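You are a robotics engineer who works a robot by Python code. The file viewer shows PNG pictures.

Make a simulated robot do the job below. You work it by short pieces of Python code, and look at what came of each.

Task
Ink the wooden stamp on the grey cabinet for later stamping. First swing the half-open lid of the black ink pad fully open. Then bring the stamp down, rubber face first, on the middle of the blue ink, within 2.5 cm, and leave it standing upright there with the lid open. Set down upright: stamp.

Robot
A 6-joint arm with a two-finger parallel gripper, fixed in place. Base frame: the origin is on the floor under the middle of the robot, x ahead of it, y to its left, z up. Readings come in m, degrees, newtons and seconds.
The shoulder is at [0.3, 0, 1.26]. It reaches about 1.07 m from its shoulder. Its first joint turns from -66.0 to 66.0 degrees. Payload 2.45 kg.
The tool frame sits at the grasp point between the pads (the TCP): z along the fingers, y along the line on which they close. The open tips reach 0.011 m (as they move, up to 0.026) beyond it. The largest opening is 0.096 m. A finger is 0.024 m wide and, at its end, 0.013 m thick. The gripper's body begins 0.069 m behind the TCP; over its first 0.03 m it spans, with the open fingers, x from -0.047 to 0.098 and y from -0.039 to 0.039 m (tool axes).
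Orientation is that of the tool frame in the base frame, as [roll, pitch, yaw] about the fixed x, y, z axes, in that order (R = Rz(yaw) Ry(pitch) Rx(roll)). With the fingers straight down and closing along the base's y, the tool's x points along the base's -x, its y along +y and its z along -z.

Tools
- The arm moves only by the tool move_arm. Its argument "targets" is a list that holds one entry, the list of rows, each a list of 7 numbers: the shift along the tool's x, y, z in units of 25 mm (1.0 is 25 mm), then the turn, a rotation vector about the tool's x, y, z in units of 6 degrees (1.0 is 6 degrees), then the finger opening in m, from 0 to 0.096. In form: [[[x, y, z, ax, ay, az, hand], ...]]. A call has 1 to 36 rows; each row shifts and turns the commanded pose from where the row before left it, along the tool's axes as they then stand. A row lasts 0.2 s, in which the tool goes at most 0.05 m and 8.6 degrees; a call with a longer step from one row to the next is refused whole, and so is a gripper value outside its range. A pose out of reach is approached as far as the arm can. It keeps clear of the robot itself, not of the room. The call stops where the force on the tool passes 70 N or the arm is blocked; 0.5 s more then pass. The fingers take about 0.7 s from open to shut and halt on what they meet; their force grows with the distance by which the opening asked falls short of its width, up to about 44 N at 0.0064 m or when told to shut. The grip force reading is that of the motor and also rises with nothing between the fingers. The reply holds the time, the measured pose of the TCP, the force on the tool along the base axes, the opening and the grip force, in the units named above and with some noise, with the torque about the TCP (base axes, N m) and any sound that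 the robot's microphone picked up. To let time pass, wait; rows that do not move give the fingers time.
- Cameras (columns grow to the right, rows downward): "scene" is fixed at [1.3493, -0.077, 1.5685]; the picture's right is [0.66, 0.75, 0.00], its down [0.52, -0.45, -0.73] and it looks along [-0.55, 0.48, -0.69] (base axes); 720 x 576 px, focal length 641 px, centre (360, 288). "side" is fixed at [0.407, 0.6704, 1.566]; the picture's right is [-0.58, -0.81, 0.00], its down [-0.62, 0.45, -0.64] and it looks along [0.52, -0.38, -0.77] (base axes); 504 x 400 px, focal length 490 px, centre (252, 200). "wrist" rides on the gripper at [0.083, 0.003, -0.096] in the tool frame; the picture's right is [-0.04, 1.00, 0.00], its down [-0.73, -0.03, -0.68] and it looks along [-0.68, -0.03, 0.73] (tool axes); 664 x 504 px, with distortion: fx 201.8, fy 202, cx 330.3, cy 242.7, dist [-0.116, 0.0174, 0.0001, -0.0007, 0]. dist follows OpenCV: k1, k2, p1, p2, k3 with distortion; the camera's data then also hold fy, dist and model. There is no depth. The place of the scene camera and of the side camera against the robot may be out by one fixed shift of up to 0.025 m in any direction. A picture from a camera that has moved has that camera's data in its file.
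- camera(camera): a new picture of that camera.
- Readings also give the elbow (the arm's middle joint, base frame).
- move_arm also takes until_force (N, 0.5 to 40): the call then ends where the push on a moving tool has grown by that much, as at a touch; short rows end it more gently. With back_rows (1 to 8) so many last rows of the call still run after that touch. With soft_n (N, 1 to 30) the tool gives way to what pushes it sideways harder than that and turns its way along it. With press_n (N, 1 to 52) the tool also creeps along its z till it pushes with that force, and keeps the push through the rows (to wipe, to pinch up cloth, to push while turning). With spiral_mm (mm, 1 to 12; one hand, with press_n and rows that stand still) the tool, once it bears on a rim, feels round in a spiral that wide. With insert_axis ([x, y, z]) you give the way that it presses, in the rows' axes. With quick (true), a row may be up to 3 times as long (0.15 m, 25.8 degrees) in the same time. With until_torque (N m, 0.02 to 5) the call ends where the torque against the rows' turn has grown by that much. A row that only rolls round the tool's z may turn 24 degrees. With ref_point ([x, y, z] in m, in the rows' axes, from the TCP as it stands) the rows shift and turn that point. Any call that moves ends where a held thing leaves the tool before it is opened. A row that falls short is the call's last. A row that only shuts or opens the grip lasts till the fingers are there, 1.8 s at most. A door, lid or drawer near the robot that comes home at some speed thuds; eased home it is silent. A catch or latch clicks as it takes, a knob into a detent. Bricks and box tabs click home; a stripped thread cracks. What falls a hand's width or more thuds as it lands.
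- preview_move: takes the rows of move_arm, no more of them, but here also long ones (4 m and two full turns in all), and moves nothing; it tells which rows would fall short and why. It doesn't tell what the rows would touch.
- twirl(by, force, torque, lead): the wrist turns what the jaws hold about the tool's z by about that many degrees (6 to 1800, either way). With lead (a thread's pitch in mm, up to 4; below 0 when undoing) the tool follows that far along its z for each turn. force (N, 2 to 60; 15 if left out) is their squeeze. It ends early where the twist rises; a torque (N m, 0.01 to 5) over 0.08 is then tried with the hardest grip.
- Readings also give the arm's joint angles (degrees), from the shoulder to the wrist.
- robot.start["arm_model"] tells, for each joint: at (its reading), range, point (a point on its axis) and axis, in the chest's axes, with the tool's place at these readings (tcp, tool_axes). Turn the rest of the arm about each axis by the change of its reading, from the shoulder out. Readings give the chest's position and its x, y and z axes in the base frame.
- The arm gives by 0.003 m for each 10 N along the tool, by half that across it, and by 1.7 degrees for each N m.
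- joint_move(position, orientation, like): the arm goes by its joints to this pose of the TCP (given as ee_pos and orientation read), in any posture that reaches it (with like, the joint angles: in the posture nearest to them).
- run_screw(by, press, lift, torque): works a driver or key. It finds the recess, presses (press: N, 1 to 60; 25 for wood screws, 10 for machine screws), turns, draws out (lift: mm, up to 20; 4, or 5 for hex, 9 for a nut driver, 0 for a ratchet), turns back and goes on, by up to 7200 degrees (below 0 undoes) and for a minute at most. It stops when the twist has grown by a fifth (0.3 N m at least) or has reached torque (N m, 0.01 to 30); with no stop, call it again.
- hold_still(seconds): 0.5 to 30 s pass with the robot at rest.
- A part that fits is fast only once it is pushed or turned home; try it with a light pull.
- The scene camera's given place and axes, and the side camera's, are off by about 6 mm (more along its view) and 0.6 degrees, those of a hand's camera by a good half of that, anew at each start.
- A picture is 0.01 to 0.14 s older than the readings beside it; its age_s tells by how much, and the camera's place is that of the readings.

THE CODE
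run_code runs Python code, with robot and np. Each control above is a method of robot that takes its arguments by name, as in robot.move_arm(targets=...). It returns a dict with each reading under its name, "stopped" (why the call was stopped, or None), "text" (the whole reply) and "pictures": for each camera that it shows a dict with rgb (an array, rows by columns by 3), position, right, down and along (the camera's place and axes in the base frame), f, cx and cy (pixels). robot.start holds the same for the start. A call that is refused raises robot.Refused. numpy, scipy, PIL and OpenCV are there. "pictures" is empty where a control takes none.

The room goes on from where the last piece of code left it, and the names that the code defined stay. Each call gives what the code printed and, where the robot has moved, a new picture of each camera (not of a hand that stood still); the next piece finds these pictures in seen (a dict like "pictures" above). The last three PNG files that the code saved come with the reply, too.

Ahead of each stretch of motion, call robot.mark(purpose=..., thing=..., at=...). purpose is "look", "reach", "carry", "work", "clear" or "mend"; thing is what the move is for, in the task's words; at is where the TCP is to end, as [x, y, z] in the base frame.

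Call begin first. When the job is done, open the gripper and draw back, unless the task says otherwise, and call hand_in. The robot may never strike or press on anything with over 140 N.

Request:
begin()

```text
The code runs in /workdir/runs/start0.
time: 0.0
ee_pos: [1.0206, 0.0602, 0.8843]
orientation: [179.9, -0.1, -180.0]
wrist_force: [-0.6, 0.3, 0.2]
wrist_torque: [0.03, -0.01, 0.0]
width: 0.0959
grasp_force: 0.0
joint angles: [-4.7, 45.6, 0.0, 69.5, 0.0, -115.0, 4.7]
elbow: [0.6451, 0.0297, 0.9768]
chest position: [0.3021, -0.0004, 1.2601]
chest axes: [[1.0, 0.0, -0.0021], [0.0, 1.0, -0.0002], [0.0021, 0.0002, 1.0]]
at 0 s; pictures: scene, wrist, side
```

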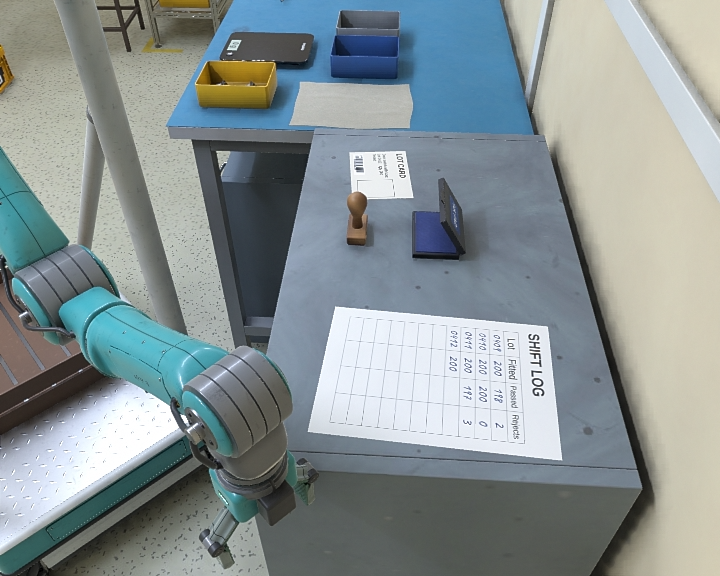

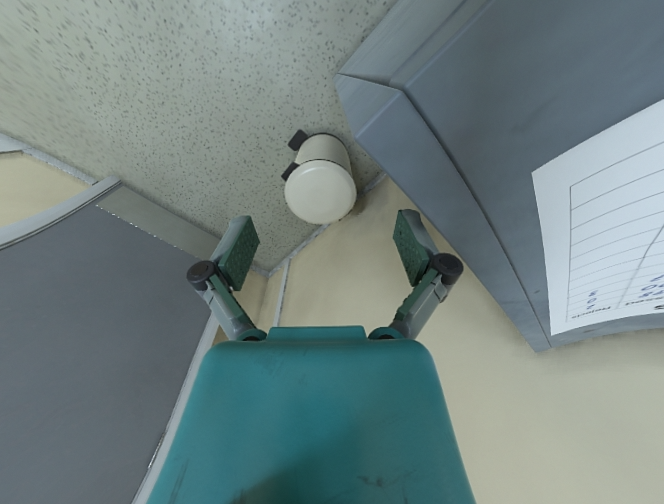

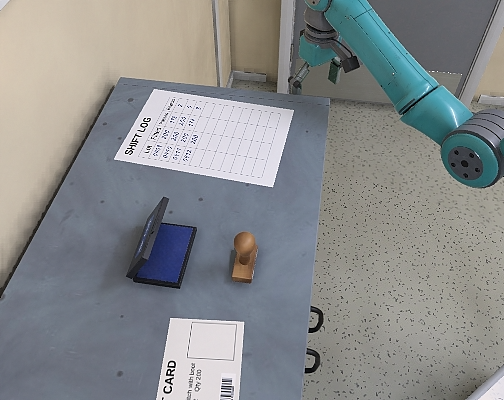

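```python
from PIL import Image
import cv2
S=robot.start
print({k:v for k,v in S.items() if k not in('pictures',)})
P0=S['pictures']
for k,p in P0.items():
    print(k,{a:b for a,b in p.items() if a!='rgb'})
def crop(p,box,s,name):
    im=Image.fromarray(np.asarray(p['rgb']).astype(np.uint8)).crop(box)
    im=im.resize((im.width*s,im.height*s),Image.BICUBIC); im.save(name)
crop(P0['scene'],(330,165,490,275),7,'a.png')
crop(P0['side'],(115,185,275,300),7,'b.png')
```

```text
{'stopped': None, 'text': 'time: 0.0\nee_pos: [1.0206, 0.0602, 0.8843]\norientation: [179.9, -0.1, -180.0]\nwrist_force: [-0.6, 0.3, 0.2]\nwrist_torque: [0.03, -0.01, 0.0]\nwidth: 0.0959\ngrasp_force: 0.0\njoint angles: [-4.7, 45.6, 0.0, 69.5, 0.0, -115.0, 4.7]\nelbow: [0.6451, 0.0297, 0.9768]\nchest position: [0.3021, -0.0004, 1.2601]\nchest axes: [[1.0, 0.0, -0.0021], [0.0, 1.0, -0.0002], [0.0021, 0.0002, 1.0]]', 'time': 0.0, 'ee_pos': [1.0206, 0.0602, 0.8843], 'orientation': [179.9, -0.1, -180.0], 'wrist_force': [-0.6, 0.3, 0.2], 'wrist_torque': [0.03, -0.01, 0.0], 'width': 0.0959, 'grasp_force': 0.0, 'joint angles': [-4.7, 45.6, 0.0, 69.5, 0.0, -115.0, 4.7], 'elbow': [0.6451, 0.0297, 0.9768], 'chest position': [0.3021, -0.0004, 1.2601], 'chest axes': [[1.0, 0.0, -0.0021], [0.0, 1.0, -0.0002], [0.0021, 0.0002, 1.0]], 'arm_model': {'at': [-4.72, 45.57, 0.0, 69.47, -0.01, -114.99, 4.71], 'range': [[-64.0, 64.0], [-84.0, 124.0], [0.0, 0.0], [2.0, 147.0], [-164.0, 164.0], [-115.0, 115.0], [-172.0, 172.0]], 'point': [[-0.0028, -0.0003, 0.101], [-0.0026, -0.0003, 0.001], [0.0927, 0.0076, -0.0923], [0.3435, 0.0283, -0.2806], [0.4749, 0.0391, -0.264], [0.717, 0.0591, -0.1499], [0.7172, 0.0591, -0.2199]], 'axis': [[0.0021, 0.0002, -1.0], [0.0822, -0.9966, 0.0], [0.0, 0.0, 0.0], [0.0822, -0.9966, 0.0], [0.902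, 0.0744, 0.4253], [0.0822, -0.9966, 0.0001], [0.0031, 0.0002, -1.0]], 'slides': [False, False, False, False, False, False, False], 'tcp': [0.7177, 0.0591, -0.3715], 'tool_axes': [[-1.0, 0.0, -0.0031], [0.0, 1.0, 0.0002], [0.0031, 0.0002, -1.0]]}}
scene {'position': array([ 1.3493, -0.077 ,  1.5685]), 'right': array([0.6585, 0.7526, 0.    ]), 'down': array([ 0.5159, -0.4514, -0.7281]), 'along': array([-0.548 ,  0.4794, -0.6855]), 'f': 641.1, 'cx': 360.0, 'cy': 288.0, 'age_s': 0.078}
wrist {'position': array([0.9365, 0.0623, 0.9799]), 'right': array([ 4.080e-02,  9.992e-01, -7.000e-04]), 'down': array([ 0.7342, -0.0295,  0.6783]), 'along': array([ 0.6776, -0.0282, -0.7348]), 'f': 201.8, 'cx': 330.3, 'cy': 242.7, 'fy': 202.0, 'dist': array([-1.16e-01,  1.74e-02,  1.00e-04, -7.00e-04,  0.00e+00]), 'model': 'radial', 'age_s': 0.022}
side {'position': array([0.407 , 0.6704, 1.566 ]), 'right': array([-0.5848, -0.8112,  0.    ]), 'down': array([-0.6219,  0.4483, -0.642 ]), 'along': array([ 0.5208, -0.3754, -0.7667]), 'f': 490.1, 'cx': 252.0, 'cy': 200.0, 'age_s': 0.076}
at 0 s; pictures: a.png, b.png
```

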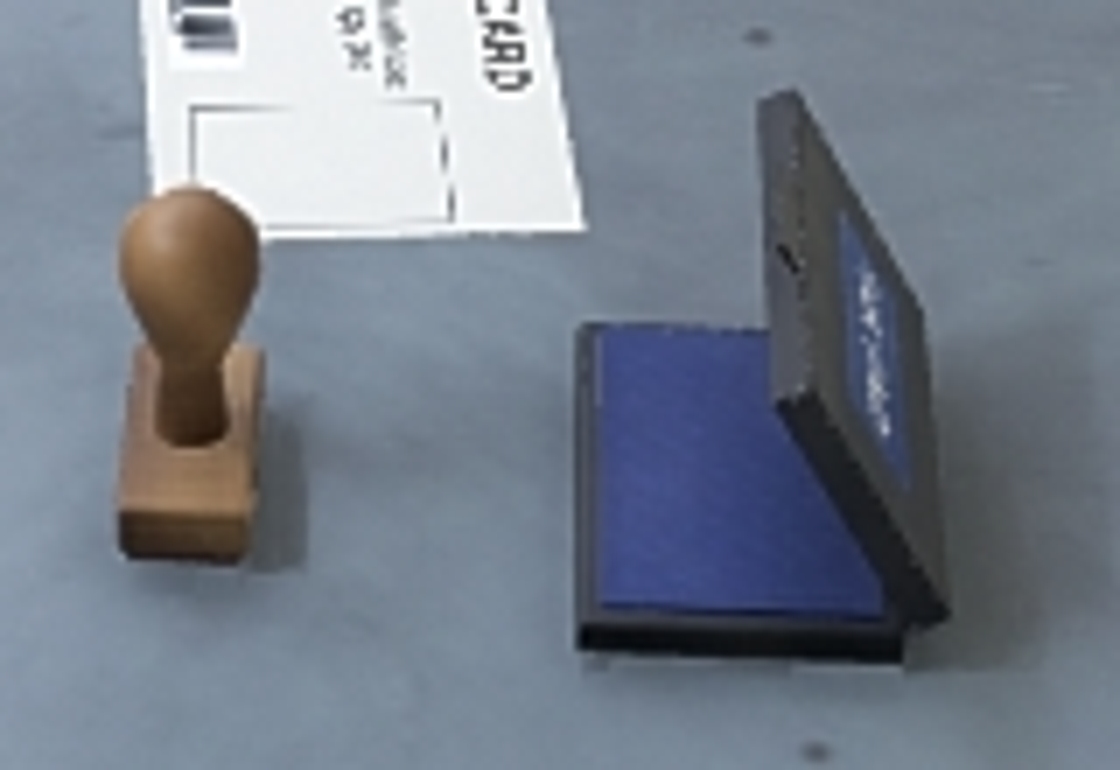

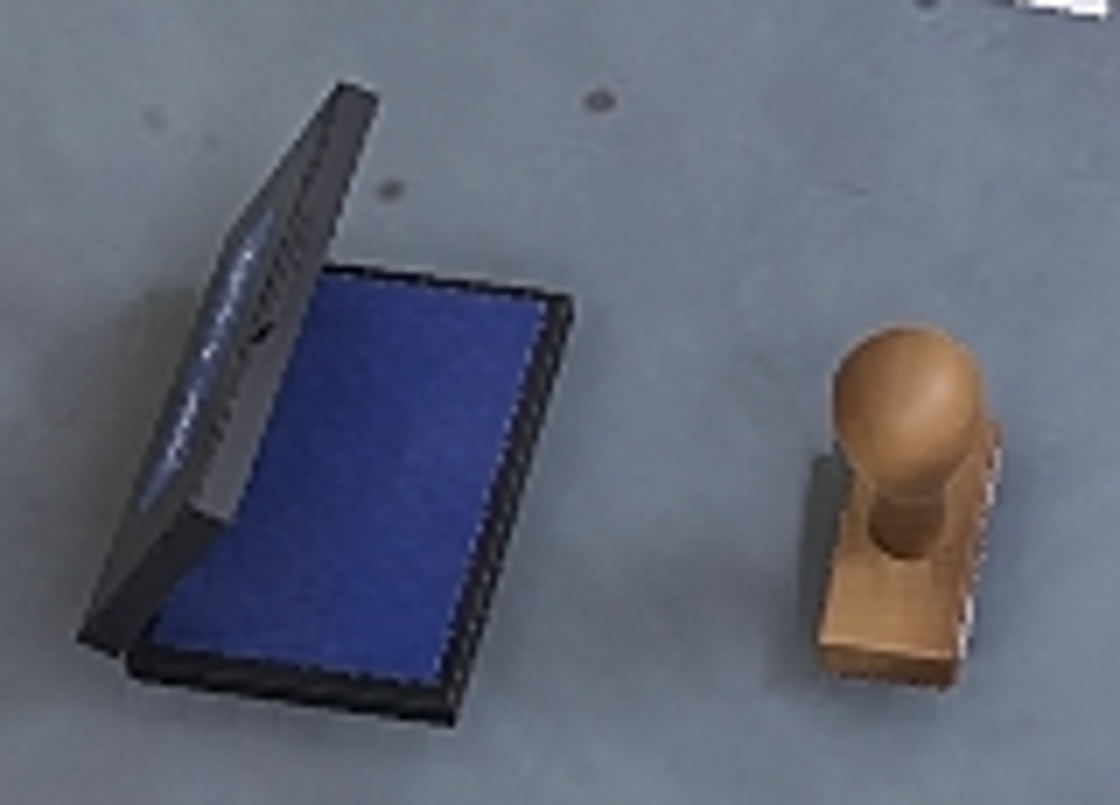

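```python
np.set_printoptions(precision=4,suppress=True)
def ray(p,uv):
    u,v=uv
    if 'dist' in p:
        K=np.array([[p['f'],0,p['cx']],[0,p['fy'],p['cy']],[0,0,1]])
        x,y=cv2.undistortPointsIter(np.array([[[u,v]]],float),K,np.array(p['dist']),None,None,(cv2.TERM_CRITERIA_COUNT|cv2.TERM_CRITERIA_EPS,200,1e-10))[0,0]
    else:
        x=(u-p['cx'])/p['f'];y=(v-p['cy'])/p['f']
    d=np.array(p['along'])+x*np.array(p['right'])+y*np.array(p['down'])
    return np.array(p['position']),d/np.linalg.norm(d)
def proj(p,X):
    d=np.array(X)-p['position']
    x=d@p['right']/(d@p['along']);y=d@p['down']/(d@p['along'])
    if 'dist' in p:
        k1,k2,p1,p2,k3=p['dist'];r2=x*x+y*y;s=1+k1*r2+k2*r2**2+k3*r2**3
        x,y=x*s+2*p1*x*y+p2*(r2+2*x*x),y*s+p1*(r2+2*y*y)+2*p2*x*y
        return np.array([p['cx']+p['f']*x,p['cy']+p['fy']*y])
    return np.array([p['cx']+p['f']*x,p['cy']+p['f']*y])
def tri(rs):
    A=np.zeros((3,3));b=np.zeros(3)
    for o,d in rs:
        M=np.eye(3)-np.outer(d,d);A+=M;b+=M@o
    X=np.linalg.solve(A,b)
    return X,[np.linalg.norm(np.cross(X-o,d)) for o,d in rs]
def onz(p,uv,z):
    o,d=ray(p,uv);return o+d*(z-o[2])/d[2]
sc=lambda u,v:(330+u/7-0.5,165+v/7-0.5)
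sd=lambda u,v:(115+u/7-0.5,185+v/7-0.5)
pts={'base front top S':(sc(578,622),sd(572,298)),
'base front top N':(sc(580,324),sd(457,702)),
'ink front S':(sc(600,604),sd(545,304)),
'ink front N':(sc(604,328),sd(436,681)),
'lid tip outer S':(sc(806,392),sd(341,83)),
'lid tip inner S':(sc(776,405),sd(379,95)),
'lid tip outer N':(sc(796,89),sd(191,505)),
'lid tip inner N':(sc(757,102),sd(230,523)),
'lid hinge outer S':(sc(950,612),sd(228,240)),
'lid hinge outer N':(sc(922,305),sd(78,638)),
'knob ctr':(sc(190,255),sd(908,398)),
'stamp top SW':(sc(119,510),sd(998,425)),
'stamp top NE':(sc(264,347),sd(818,643)),
'stamp top NW':(sc(135,345),sd(957,657)),
'log1':((335.5,307),(273.5,186.5)),
'log2':((548,326),(114,159)),
'log3':((562,459.5),(153.5,89)),
'log4':((308,431.5),(294,110)),
'card1':(sc(586,231),(170,318)),
'spot':(sc(815,751),sd(390,190)),
}
for k,(a,b) in pts.items():
    X,e=tri([ray(P0['scene'],a),ray(P0['side'],b)]);print(k,X,np.round(e,4))
for k in('scene','side'):
    print(k,proj(P0[k],S['ee_pos']),proj(P0[k],np.array(S['ee_pos'])+[0,.048,-.011]),proj(P0[k],np.array(S['ee_pos'])+[0,-.048,-.011]))
crop(P0['scene'],(180,430,340,576),7,'a.png')
crop(P0['side'],(270,20,380,110),9,'b.png')
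crop(P0['wrist'],(0,0,664,504),2,'c.png')
```

```text
base front top S [0.8402 0.4704 0.94  ] [0.0022 0.0022]
base front top N [0.7643 0.5453 0.9411] [0.0025 0.0025]
ink front S [0.8407 0.4767 0.942 ] [0.002 0.002]
ink front N [0.7705 0.5467 0.9426] [0.0027 0.0027]
lid tip outer S [0.8724 0.5008 1.0056] [0.0012 0.0012]
lid tip inner S [0.8681 0.4954 1.0023] [0.0021 0.0021]
lid tip outer N [0.7948 0.5781 1.0067] [0.0023 0.0023]
lid tip inner N [0.789  0.5729 1.0028] [0.0017 0.0017]
lid hinge outer S [0.8959 0.5273 0.9464] [0.0021 0.0021]
lid hinge outer N [0.819  0.6027 0.9488] [0.0021 0.0021]
knob ctr [0.7405 0.4461 0.995 ] [0.002 0.002]
stamp top SW [0.7513 0.4154 0.9468] [0.0023 0.0023]
stamp top NE [0.7286 0.4785 0.9475] [0.0023 0.0023]
stamp top NW [0.7087 0.4568 0.9476] [0.002 0.002]
log1 [0.8438 0.3144 0.9308] [0.0038 0.0038]
log2 [1.0651 0.508  0.9323] [0.0026 0.0026]
log3 [1.2023 0.3515 0.9331] [0.0016 0.0016]
log4 [0.9816 0.1581 0.9313] [0.0042 0.0042]
card1 [0.7308 0.5815 0.9329] [0.0022 0.0022]
spot [0.8976 0.4857 0.9322] [0.0017 0.0017]
scene [258.4956 527.1234] [293.7226 505.5775] [223.1393 559.6131]
side [314.2916 100.4974] [296.8798 112.7922] [330.1747  96.4409]
at 0 s; pictures: a.png, b.png, c.png
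```

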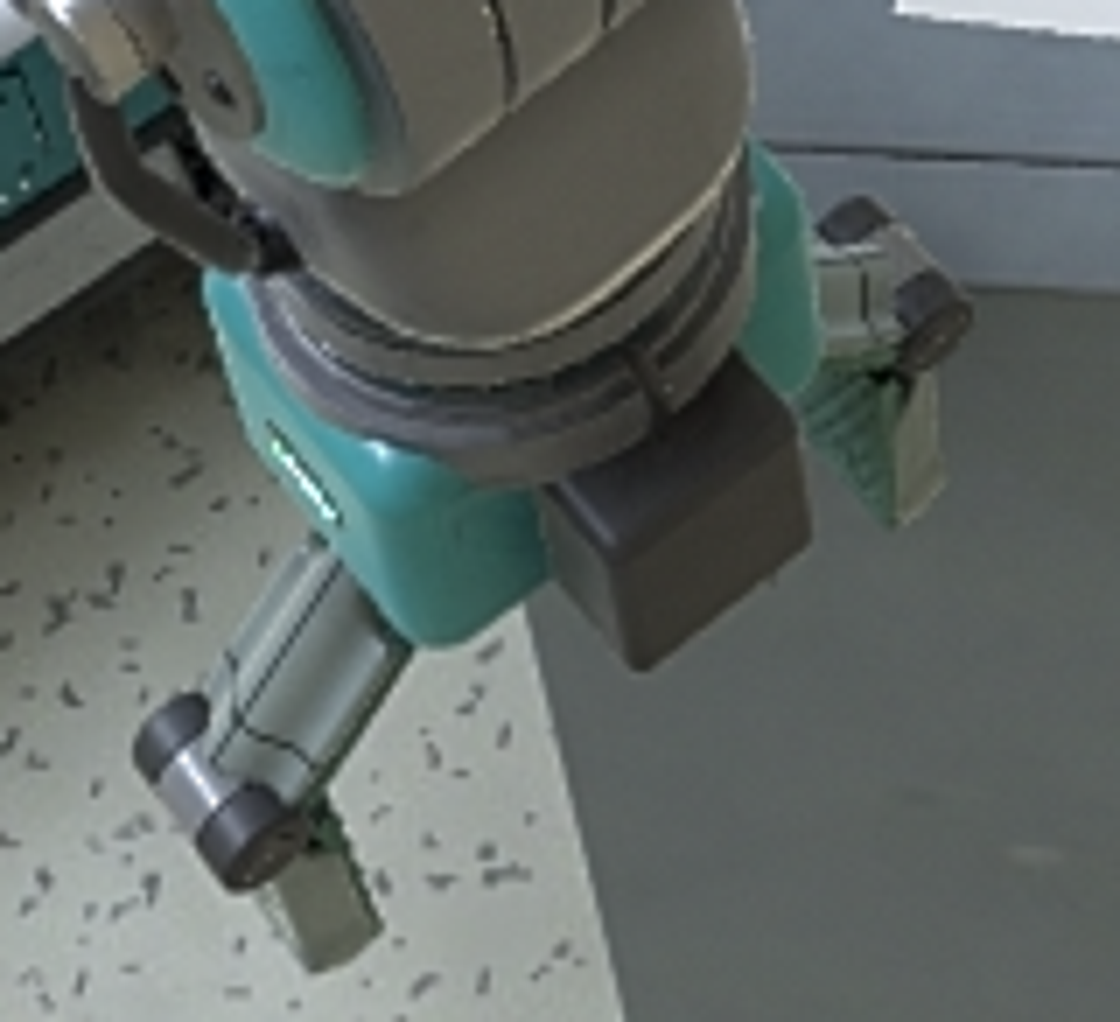

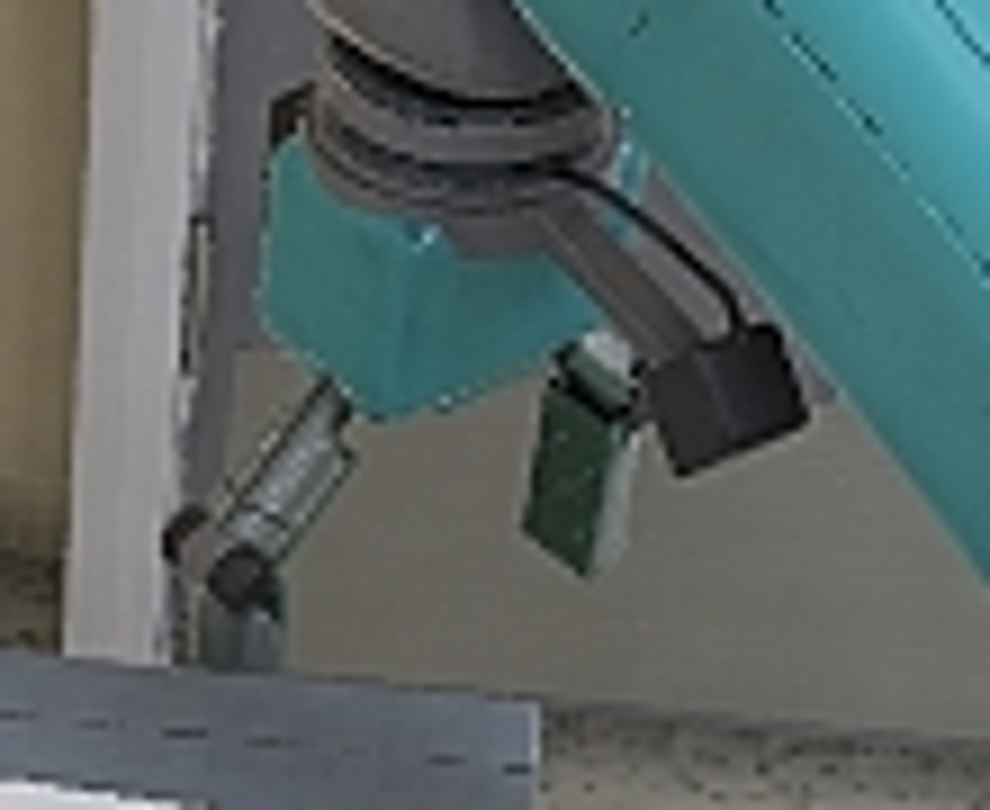

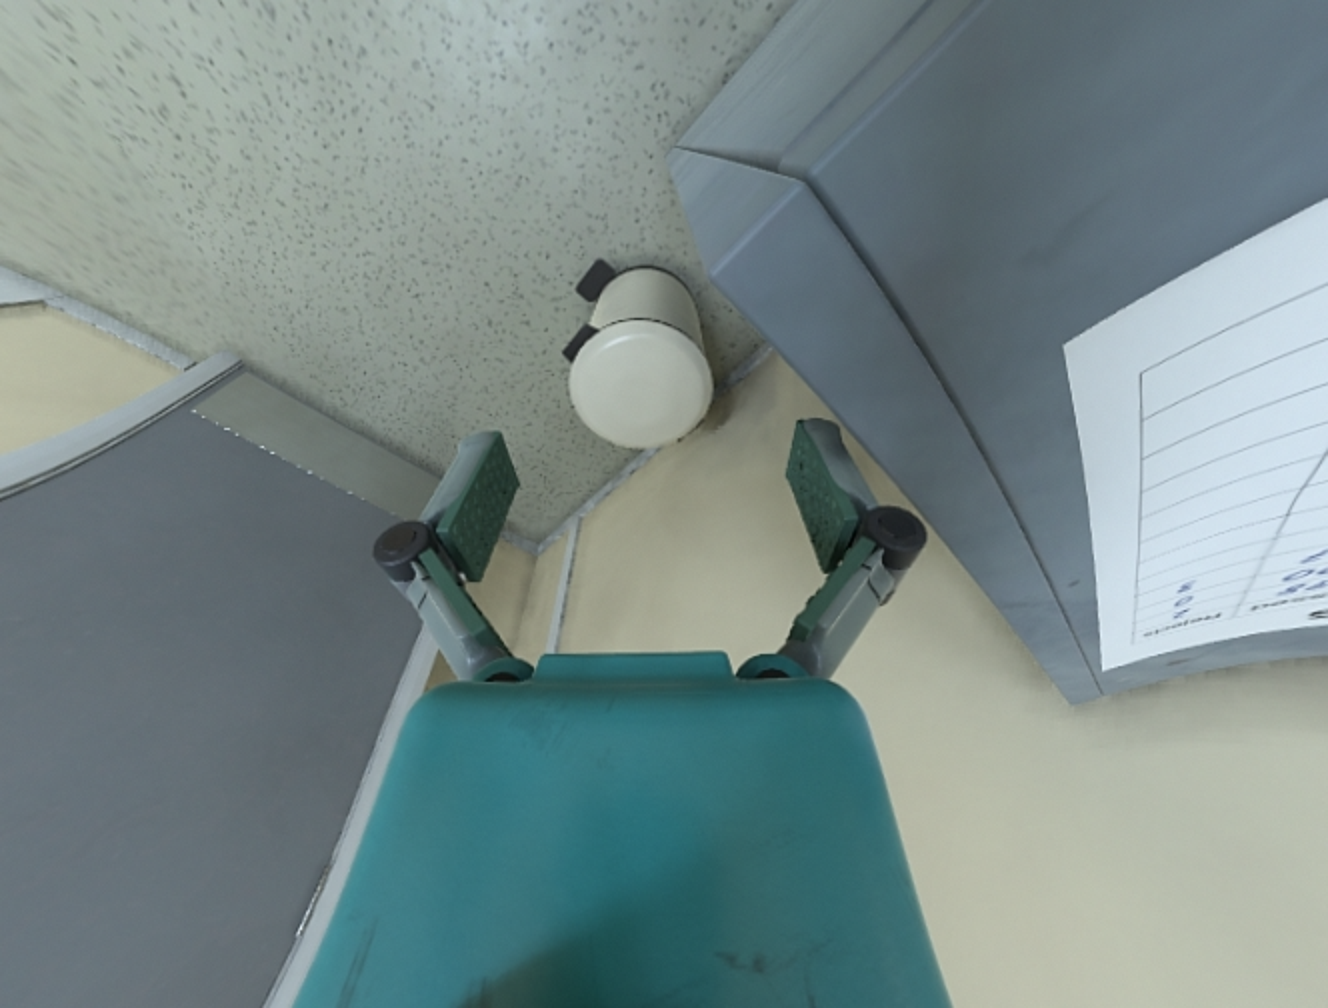

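```python
from scipy.spatial.transform import Rotation as Rot, Slerp
from scipy.optimize import least_squares
def RofS(s): return Rot.from_euler('xyz',s['orientation'],degrees=True).as_matrix()
def avg(cam,n=6):
    ps=[robot.camera(camera=cam)['pictures'][cam] for _ in range(n)]
    p=dict(ps[-1]);p['rgb']=np.mean([q['rgb'].astype(float) for q in ps],0).round().astype(np.uint8);return p
A0={k:avg(k) for k in('scene','side','wrist')}
R0=RofS(S);T0=np.array(S['ee_pos'])
for sy in(1,-1):
  for sx in (1,-1):
    X=T0+R0@[sx*.012,sy*.048,.011]
    print(sx,sy,X,'wrist x2',(proj(P0['wrist'],X)+.5)*2,'scene',(proj(P0['scene'],X)+.5-[180,430])*7,'side',(proj(P0['side'],X)+.5-[270,20])*9)
w=lambda u,v:(u/2-.5,v/2-.5)
for z in(.90,.91,.92,.93):
    print(z,onz(P0['wrist'],w(1063,345),z),onz(P0['wrist'],w(1102,670),z),onz(P0['wrist'],w(712,280),z),onz(P0['wrist'],w(805,180),z))
AM=S['arm_model'];CP=np.array(S['chest position']);CA=np.array(S['chest axes']).T
def fk(q):
    R=np.eye(3);t=np.zeros(3)
    for i in range(7):
        a=np.array(AM['axis'][i]);
        if not a.any(): continue
        p=np.array(AM['point'][i]);Ri=Rot.from_rotvec(a/np.linalg.norm(a)*np.radians(q[i]-AM['at'][i])).as_matrix()
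        t=t+R@(p-Ri@p);R=R@Ri
    return CP+CA@(R@AM['tcp']+t),CA@R@np.array(AM['tool_axes']).T
def ik(p,R,q0=None):
    q0=np.array(AM['at'] if q0 is None else q0,float)
    def f(q):
        a,b=fk(q);return np.r_[(a-p)*1000,Rot.from_matrix(b@R.T).as_rotvec()*300,q[2]]
    return least_squares(f,q0).x
def Rtool(az,th):
    a=np.radians(az);t=np.radians(th);u=np.array([np.cos(a),np.sin(a),0]);y=np.array([-np.sin(a),np.cos(a),0])
    z=u*np.sin(t)-np.array([0,0,1])*np.cos(t);return np.c_[np.cross(y,z),y,z]
print(fk(S['joint angles']))
for p in([.81,.51,1.0],[.80,.50,1.05],[.80,.50,1.1],[.74,.446,.975],[.74,.446,1.01],[.72,.42,1.05],[.9,.6,.96]):
    for th in(20,25,30,35,40): print(p,th,ik(np.array(p),Rtool(45,th)).round(1))
crop(A0['scene'],(330,165,490,275),7,'a.png')
crop(A0['side'],(115,185,275,300),7,'b.png')
```

```text
1 1 [1.0086 0.1082 0.8734] wrist x2 [815.1826 421.4041] scene [756.4374 481.8197] side [278.1595 865.9045]
-1 1 [1.0326 0.1082 0.8734] wrist x2 [801.1705 477.7864] scene [843.4202 583.3573] side [215.0752 813.2676]
1 -1 [1.0086 0.0122 0.8732] wrist x2 [516.4962 430.979 ] scene [264.2714 853.7398] side [578.4215 717.5621]
-1 -1 [1.0326 0.0122 0.8732] wrist x2 [534.7592 485.4171] scene [347.696  969.0474] side [513.9956 668.3332]
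0.9 [0.9703 0.1521 0.9   ] [1.1825 0.3371 0.9   ] [0.9581 0.0708 0.9   ] [0.9417 0.086  0.9   ]
0.91 [0.966  0.1408 0.91  ] [1.1517 0.3027 0.91  ] [0.9554 0.0698 0.91  ] [0.941  0.0831 0.91  ]
0.92 [0.9618 0.1296 0.92  ] [1.1209 0.2683 0.92  ] [0.9527 0.0687 0.92  ] [0.9404 0.0801 0.92  ]
0.93 [0.9576 0.1184 0.93  ] [1.0902 0.2339 0.93  ] [0.95   0.0676 0.93  ] [0.9397 0.0771 0.93  ]
(array([1.0192, 0.0584, 0.8877]), array([[-1.    ,  0.0001,  0.0019],
       [ 0.0001,  1.    ,  0.0002],
       [-0.0019,  0.0002, -1.    ]]))
[0.81, 0.51, 1.0] 20 [ -45.   43.    0.   91.   -0. -114.    0.]
[0.81, 0.51, 1.0] 25 [ -45.    40.6    0.    94.6   -0.  -110.2    0. ]
[0.81, 0.51, 1.0] 30 [ -45.    38.2   -0.    97.8   -0.  -106.     0. ]
[0.81, 0.51, 1.0] 35 [ -45.    35.7   -0.   100.7   -0.  -101.5    0. ]
[0.81, 0.51, 1.0] 40 [-45.   33.2  -0.  103.3  -0.  -96.6   0. ]
[0.8, 0.5, 1.05] 20 [ -45.    45.9   -0.    94.4   -0.  -120.3    0. ]
[0.8, 0.5, 1.05] 25 [ -45.    43.6   -0.    98.    -0.  -116.6    0. ]
[0.8, 0.5, 1.05] 30 [ -45.    41.3    0.   101.3   -0.  -112.5    0. ]
[0.8, 0.5, 1.05] 35 [ -45.    38.9   -0.   104.3   -0.  -108.2    0. ]
[0.8, 0.5, 1.05] 40 [ -45.    36.4   -0.   107.    -0.  -103.4    0. ]
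[0.8, 0.5, 1.1] 20 [ -45.    50.6    0.    94.    -0.  -124.6    0. ]
[0.8, 0.5, 1.1] 25 [ -45.    48.4   -0.    97.7   -0.  -121.1    0. ]
[0.8, 0.5, 1.1] 30 [ -45.    46.1   -0.   101.2   -0.  -117.3    0. ]
[0.8, 0.5, 1.1] 35 [ -45.    43.8    0.   104.4   -0.  -113.1    0. ]
[0.8, 0.5, 1.1] 40 [ -45.    41.3   -0.   107.3   -0.  -108.6    0. ]
[0.74, 0.446, 0.975] 20 [ -45.5   31.8   -0.   108.8   -0.2 -120.6    0.3]
[0.74, 0.446, 0.975] 25 [ -45.5   29.4    0.   111.8   -0.2 -116.3    0.3]
[0.74, 0.446, 0.975] 30 [ -45.5   27.    -0.   114.5   -0.3 -111.6    0.3]
[0.74, 0.446, 0.975] 35 [ -45.5   24.5   -0.   116.9   -0.3 -106.5    0.3]
[0.74, 0.446, 0.975] 40 [ -45.5   22.     0.   119.1   -0.3 -101.     0.3]
[0.74, 0.446, 1.01] 20 [ -45.5   35.1   -0.   109.5   -0.2 -124.6    0.3]
[0.74, 0.446, 1.01] 25 [ -45.5   32.8   -0.   112.6   -0.2 -120.4    0.3]
[0.74, 0.446, 1.01] 30 [ -45.5   30.5    0.   115.4   -0.3 -115.9    0.3]
[0.74, 0.446, 1.01] 35 [ -45.5   28.    -0.   118.    -0.3 -111.     0.3]
[0.74, 0.446, 1.01] 40 [ -45.5   25.5   -0.   120.2   -0.4 -105.7    0.3]
[0.72, 0.42, 1.05] 20 [ -45.    36.6   -0.   115.6   -0.  -132.2    0. ]
[0.72, 0.42, 1.05] 25 [ -45.    34.5    0.   118.6   -0.  -128.1    0. ]
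[0.72, 0.42, 1.05] 30 [ -45.    32.2   -0.   121.5   -0.  -123.7    0. ]
[0.72, 0.42, 1.05] 35 [ -45.    29.8    0.   124.1   -0.  -118.9    0. ]
[0.72, 0.42, 1.05] 40 [ -45.    27.3    0.   126.4   -0.  -113.7    0. ]
[0.9, 0.6, 0.96] 20 [-45.   56.6   0.   56.5  -0.  -93.2   0. ]
[0.9, 0.6, 0.96] 25 [-45.   53.3   0.   62.1  -0.  -90.5   0. ]
[0.9, 0.6, 0.96] 30 [-45.   50.3  -0.   66.9  -0.  -87.2   0. ]
[0.9, 0.6, 0.96] 35 [-45.   47.4  -0.   71.   -0.  -83.4   0. ]
[0.9, 0.6, 0.96] 40 [-45.   44.7  -0.   74.5  -0.  -79.2   0. ]
at 0 s; pictures: a.png, b.png
```

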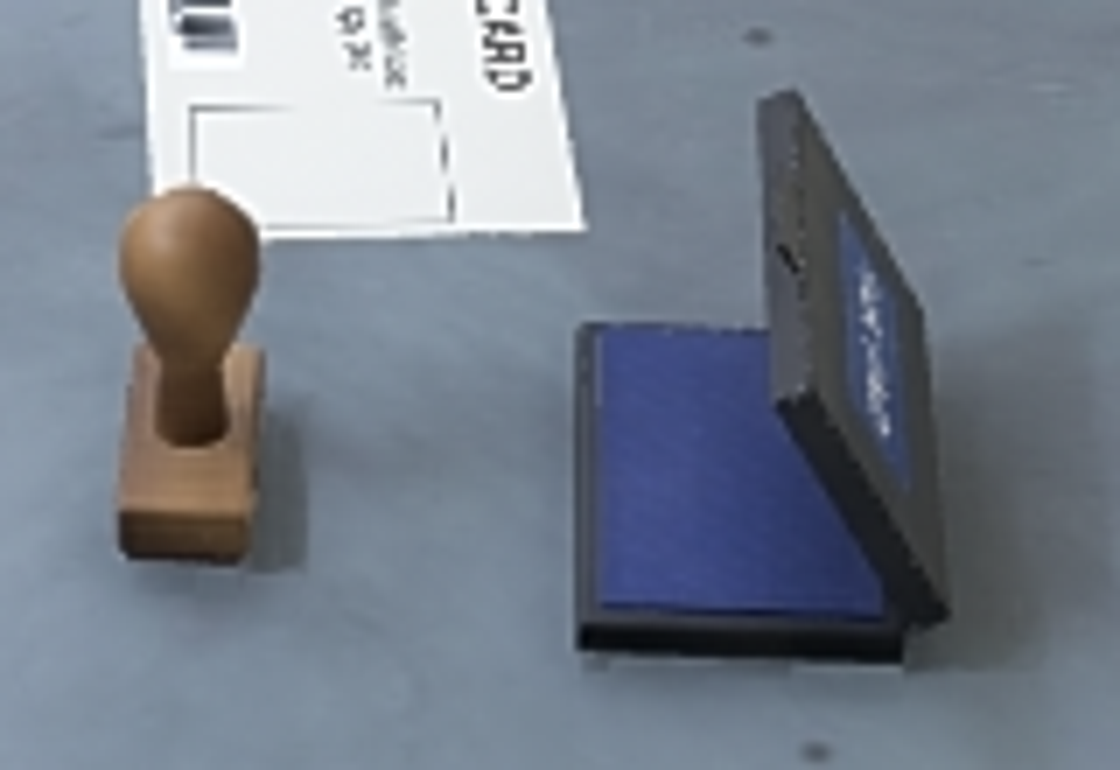

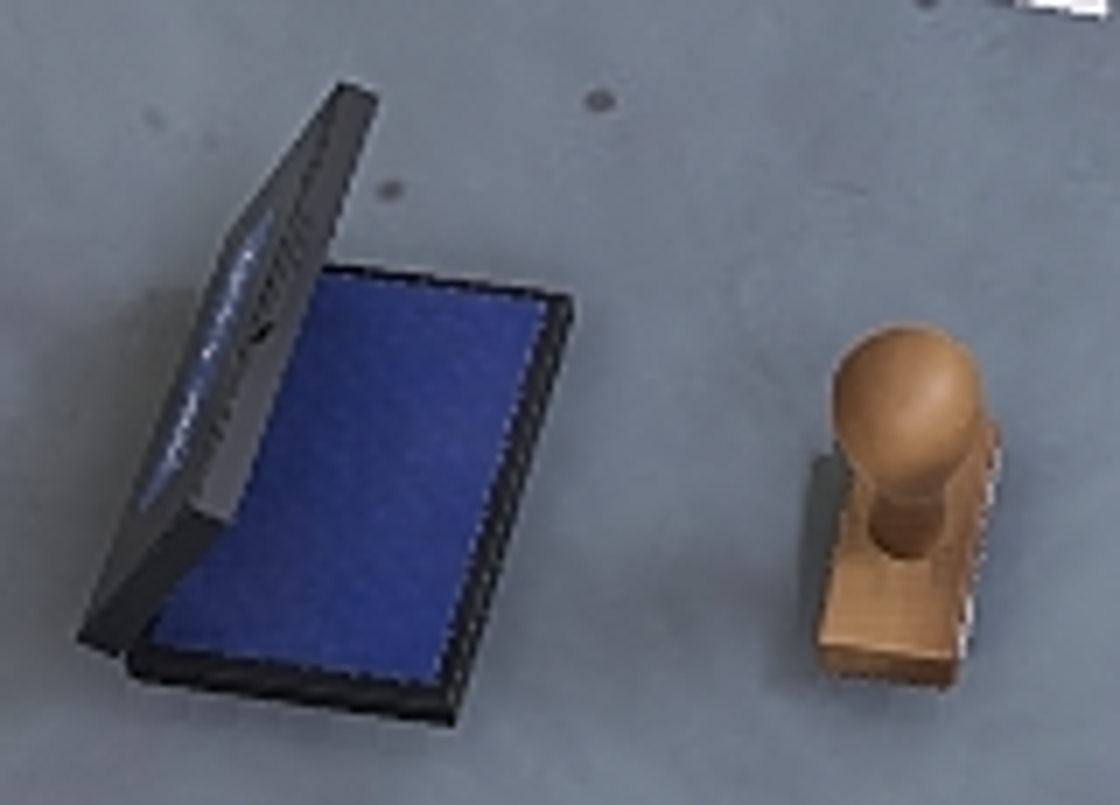

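```python
def corr(p,cam,x,Rt=None):
    q=dict(p)
    if cam=='wrist':
        dp=Rt@x[15:18];dR=Rot.from_rotvec(Rt@x[18:21]).as_matrix()
    else:
        i=3 if cam=='scene' else 9
        dp=x[0:3]+x[i:i+3];dR=Rot.from_rotvec(x[i+3:i+6]).as_matrix()
    q['position']=np.array(p['position'])+dp
    for k in('right','down','along'): q[k]=dR@np.array(p[k])
    return q
SIG=np.r_[[.015]*3,[.006]*3,[np.radians(.45)]*3,[.006]*3,[np.radians(.45)]*3,[.0025]*3,[np.radians(.3)]*3]
# obs: (name or known xyz, cam, picture, Rtool, uv, sigma)
OBS=[]
for k,(a,b) in pts.items():
    OBS+= [(k,'scene',P0['scene'],None,a,.7),(k,'side',P0['side'],None,b,.7)]
OBS+=[('log4','wrist',P0['wrist'],R0,w(1063,345),1),('log3','wrist',P0['wrist'],R0,w(1102,670),1)]
f=lambda sx,sy:T0+R0@[sx*.012,sy*.048,.011]
s2=lambda u,v:(180+u/7-.5,430+v/7-.5); d2=lambda u,v:(270+u/9-.5,20+v/9-.5)
OBS+=[(f(-1,1),'scene',P0['scene'],None,s2(893,528),1.5),(f(-1,-1),'scene',P0['scene'],None,s2(383,928),1.5),
(f(-1,-1),'side',P0['side'],None,d2(523,530),1),(f(1,-1),'side',P0['side'],None,d2(587,580),1),
(f(1,1),'wrist',P0['wrist'],R0,w(799,420),2),(f(-1,1),'wrist',P0['wrist'],R0,w(785,476),2),
(f(1,-1),'wrist',P0['wrist'],R0,w(501,432),2),(f(-1,-1),'wrist',P0['wrist'],R0,w(520,485),2)]
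def BA(OBS,flat=('log1','log2','log3','log4','card1','spot')):
    names=sorted({o[0] for o in OBS if isinstance(o[0],str)})
    X0=[tri([ray(o[2],o[4]) for o in OBS if isinstance(o[0],str) and o[0]==n])[0] for n in names]
    def res(v):
        x=v[:21];X=dict(zip(names,v[22:].reshape(-1,3)));r=[x/SIG]
        for n,cam,p,Rt,uv,s in OBS:
            r.append((proj(corr(p,cam,x,Rt),X[n] if isinstance(n,str) else n)-uv)/s)
        r.append([(X[n][2]-v[21])/.0004 for n in flat])
        return np.concatenate(r)
    o=least_squares(res,np.r_[np.zeros(21),.92,np.ravel(X0)],x_scale=.01,loss='soft_l1',f_scale=2)
    C=np.linalg.inv(o.jac.T@o.jac);sd_=np.sqrt(np.diag(C))
    print('cost',o.cost,'x',o.x[:21].reshape(-1,3),'table',o.x[21],sd_[21])
    X=dict(zip(names,o.x[22:].reshape(-1,3)))
    for i,n in enumerate(names): print(n,X[n],sd_[22+3*i:25+3*i])
    r=o.fun[21:21+2*len(OBS)].reshape(-1,2)
    for ob,e in zip(OBS,r):
        if np.abs(e).max()>1.8: print('  big',ob[0],ob[1],e*ob[5])
    return o.x[:21],o.x[21],X
XC,ZT,XP=BA(OBS)
```

```text
cost 8.226445859073486 x [[-0.0097  0.0012 -0.023 ]
 [-0.0011 -0.0005  0.0018]
 [-0.0094 -0.0031 -0.0025]
 [-0.0004  0.0007 -0.0051]
 [ 0.0042  0.0026  0.0028]
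 [ 0.0001  0.0047 -0.0005]
 [-0.0031 -0.001  -0.0012]] table 0.8982479699798251 0.00130901875760732
base front top N [0.7536 0.5483 0.9076] [0.0027 0.0035 0.002 ]
base front top S [0.8295 0.4734 0.9068] [0.0023 0.003  0.0018]
card1 [0.7202 0.5847 0.8983] [0.0029 0.0037 0.0014]
ink front N [0.7598 0.5498 0.9091] [0.0027 0.0035 0.002 ]
ink front S [0.8301 0.4797 0.9087] [0.0023 0.003  0.0019]
knob ctr [0.7295 0.4487 0.9627] [0.0025 0.003  0.0019]
lid hinge outer N [0.8086 0.6063 0.915 ] [0.0027 0.0038 0.002 ]
lid hinge outer S [0.8855 0.5308 0.9128] [0.0024 0.0033 0.0019]
lid tip inner N [0.7784 0.5762 0.9699] [0.0027 0.0036 0.002 ]
lid tip inner S [0.8575 0.4987 0.9697] [0.0023 0.0031 0.0019]
lid tip outer N [0.7843 0.5814 0.9739] [0.0027 0.0037 0.002 ]
lid tip outer S [0.8617 0.5041 0.973 ] [0.0024 0.0032 0.0019]
log1 [0.8329 0.3167 0.8982] [0.0019 0.0022 0.0013]
log2 [1.0557 0.5121 0.8982] [0.0023 0.0033 0.0014]
log3 [1.1934 0.3548 0.8982] [0.0021 0.0024 0.0013]
log4 [0.9711 0.1599 0.8982] [0.0009 0.0012 0.0013]
spot [0.8871 0.4889 0.8983] [0.0022 0.0031 0.0014]
stamp top NE [0.7176 0.4811 0.9144] [0.0026 0.0032 0.0019]
stamp top NW [0.6976 0.4593 0.9147] [0.0026 0.0031 0.002 ]
stamp top SW [0.7403 0.4178 0.914 ] [0.0024 0.0028 0.0019]
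at 0 s; pictures: none, as the robot has not moved
```

```python
from scipy.interpolate import CubicSpline, PchipInterpolator
def rows_from(state,poses):
    p=np.array(state['ee_pos']);R=RofS(state);rows=[]
    for q,Q,h in poses:
        rows.append([*map(float,R.T@(q-p)/.025),*map(float,np.degrees(Rot.from_matrix(R.T@Q).as_rotvec())/6),float(h)]);p,R=q,Q
    return rows
def check(state,poses):
    q=state['joint angles'];rows=rows_from(state,poses)
    for (p,R,h),r in zip(poses,rows):
        q=ik(p+[-.0014,-.0018,.0034],R,q);print(p,q.round(1),'step %.3f %.1f'%(np.linalg.norm(r[:3])*.025,np.linalg.norm(r[3:6])*6),'cam',(p+R@[.098,0,-.069]).round(3),round(h,3))
    print(robot.preview_move(targets=[rows])['text']);return rows
AZ=45.5;U=np.array([np.cos(np.radians(AZ)),np.sin(np.radians(AZ)),0]);V=np.array([-U[1],U[0],0]);Z=np.array([0,0,1.])
edge=(XP['lid tip inner N']+XP['lid tip inner S'])/2
tip=edge-0.040*U+0.022*Z
G=tip-Rtool(AZ,28)@[0,0,.025];print(G)
B=[T0,T0+[.012,-.012,.20],np.array([.95,.36,1.06]),G]
def bez(B,t): return (1-t)**3*B[0]+3*t*(1-t)**2*B[1]+3*t*t*(1-t)*B[2]+t**3*B[3]
tt=np.linspace(0,1,400);C=np.array([bez(B,t) for t in tt]);L=np.r_[0,np.cumsum(np.linalg.norm(np.diff(C,axis=0),axis=1))]
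def ease(n,a=3,b=4):
    v=np.minimum(1,np.minimum((np.arange(n)+1)/(a+.5),(n-np.arange(n))/(b+.5)));return np.cumsum(v)/v.sum()
poses=[]
for s in ease(17):
    t=np.interp(s*L[-1],L,tt);p=bez(B,t)
    th=float(PchipInterpolator([0,.1,.22,.4,1],[0,13,22.5,27,28])(s))
    az=np.degrees(np.arctan2(p[1],p[0]-.3));az0=np.degrees(np.arctan2(T0[1],T0[0]-.3));az1=np.degrees(np.arctan2(G[1],G[0]-.3))
    poses.append((p,Rtool(AZ*(az-az0)/(az1-az0),th),max(0,.096*(1-s/.45))))
rows=check(S,poses)
```

```text
[0.7817 0.5006 1.0139]
[1.0212 0.0599 0.8966] [  -4.7   44.7    0.    73.    -0.3 -114.7    4.6] step 0.012 3.2 cam [0.92 0.06 0.96] 0.092
[1.0217 0.0619 0.9212] [  -5.1   43.3    0.    79.3   -0.8 -114.     4.5] step 0.025 5.6 cam [0.914 0.062 0.975] 0.083
[1.02   0.0731 0.9562] [  -6.1   42.3    0.    86.2   -1.4 -113.3    4.3] step 0.037 6.7 cam [0.907 0.071 0.997] 0.07
[1.0136 0.0984 0.9903] [  -8.3   41.7   -0.    92.3   -1.9 -112.8    3.9] step 0.043 6.4 cam [0.898 0.092 1.019] 0.054
[1.0032 0.1325 1.0144] [ -11.2   41.7   -0.    95.8   -2.1 -113.4    3.5] step 0.043 4.3 cam [0.886 0.119 1.037] 0.039
[0.9898 0.1705 1.0299] [ -14.4   41.7    0.    98.4   -2.1 -113.9    3.1] step 0.043 4.1 cam [0.873 0.15  1.048] 0.024
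[0.9744 0.2097 1.0393] [ -17.8   41.7    0.    99.8   -2.  -114.6    2.7] step 0.043 3.8 cam [0.859 0.181 1.056] 0.009
[0.9574 0.249  1.0442] [ -21.2   41.8   -0.   100.7   -1.8 -115.2    2.4] step 0.043 3.8 cam [0.844 0.213 1.061] 0
[0.9387 0.2879 1.0459] [ -24.7   41.6    0.   101.3   -1.7 -115.5    2.2] step 0.043 3.9 cam [0.828 0.244 1.062] 0
[0.9185 0.326  1.045 ] [ -28.2   41.3    0.   101.7   -1.5 -115.4    1.9] step 0.043 3.9 cam [0.811 0.275 1.061] 0
[0.8966 0.363  1.0421] [ -31.6   40.9   -0.   101.9   -1.2 -115.1    1.6] step 0.043 3.9 cam [0.793 0.305 1.057] 0
[0.8729 0.3988 1.0374] [ -35.1   40.4   -0.   102.    -1.  -114.6    1.3] step 0.043 3.9 cam [0.773 0.334 1.053] 0
[0.8472 0.433  1.0314] [ -38.6   39.8   -0.   102.1   -0.8 -113.9    1.1] step 0.043 3.9 cam [0.752 0.361 1.046] 0
[0.8225 0.4616 1.025 ] [ -41.6   39.1   -0.   102.1   -0.6 -113.3    0.8] step 0.038 3.4 cam [0.732 0.385 1.04 ] 0
[0.8027 0.4818 1.0196] [ -43.9   38.6    0.   102.3   -0.5 -112.8    0.7] step 0.029 2.6 cam [0.716 0.401 1.035] 0
[0.7888 0.4945 1.0158] [ -45.4   38.1    0.   102.4   -0.4 -112.5    0.5] step 0.019 1.7 cam [0.704 0.411 1.031] 0
[0.7817 0.5006 1.0139] [ -46.2   37.9   -0.   102.5   -0.4 -112.4    0.5] step 0.010 0.9 cam [0.698 0.416 1.029] 0
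every row is in reach
at 0 s; pictures: scene, wrist, side
```

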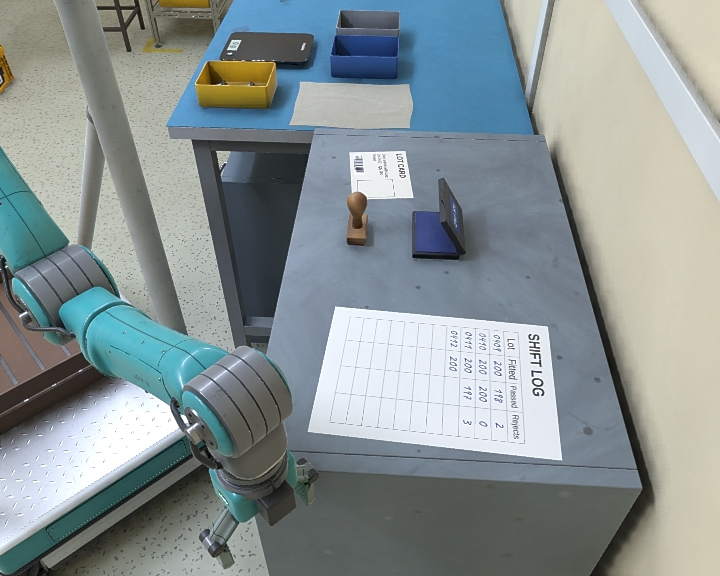

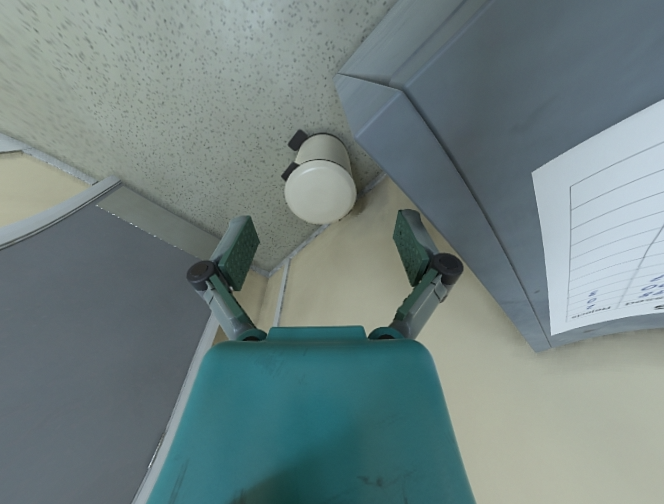

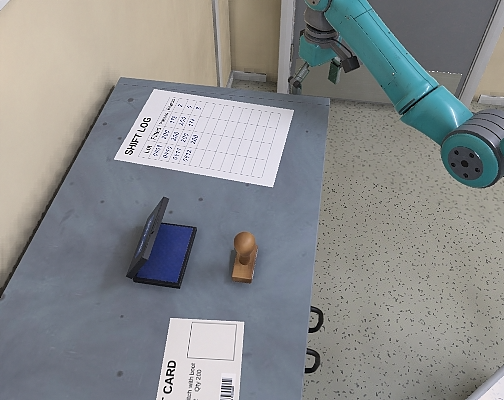

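```python
poses=[]
for s in ease(17):
    t=np.interp(s*L[-1],L,tt);p=bez(B,t)
    th=float(PchipInterpolator([0,.1,.22,.45,1],[0,13,23,29.5,28])(s))
    az=np.degrees(np.arctan2(p[1],p[0]-.3))
    poses.append((p,Rtool(AZ*(az-az0)/(az1-az0),th),max(0,.096*(1-s/.45))))
robot.mark(purpose='reach',thing='lid of the black ink pad',at=G.tolist())
s1=robot.move_arm(targets=[rows_from(S,poses)]);print(s1['text'])
A1={k:avg(k,4) for k in('scene','side','wrist')}
crop(A1['scene'],(330,145,490,275),7,'a.png')
crop(A1['side'],(115,175,275,300),7,'b.png')
crop(A1['wrist'],(200,40,460,300),4,'c.png')
```

```text
time: 4.4
ee_pos: [0.7818, 0.4995, 1.0128]
orientation: [-179.7, 28.3, -134.3]
wrist_force: [0.3, 0.7, 0.1]
wrist_torque: [0.03, 0.01, 0.01]
width: 0.0001
grasp_force: 35.3
joint angles: [-46.4, 37.6, 0.0, 102.9, -0.8, -112.2, 0.3]
elbow: [0.5103, 0.2205, 0.9327]
joints allow a turn about the tool's z of: [170.0, -170.0]
chest position: [0.3019, 0.0008, 1.2594]
chest axes: [[1.0, 0.0001, -0.0018], [-0.0001, 1.0, -0.0009], [0.0018, 0.0009, 1.0]]
at 4 s; pictures: scene, wrist, side, a.png, b.png, c.png
```

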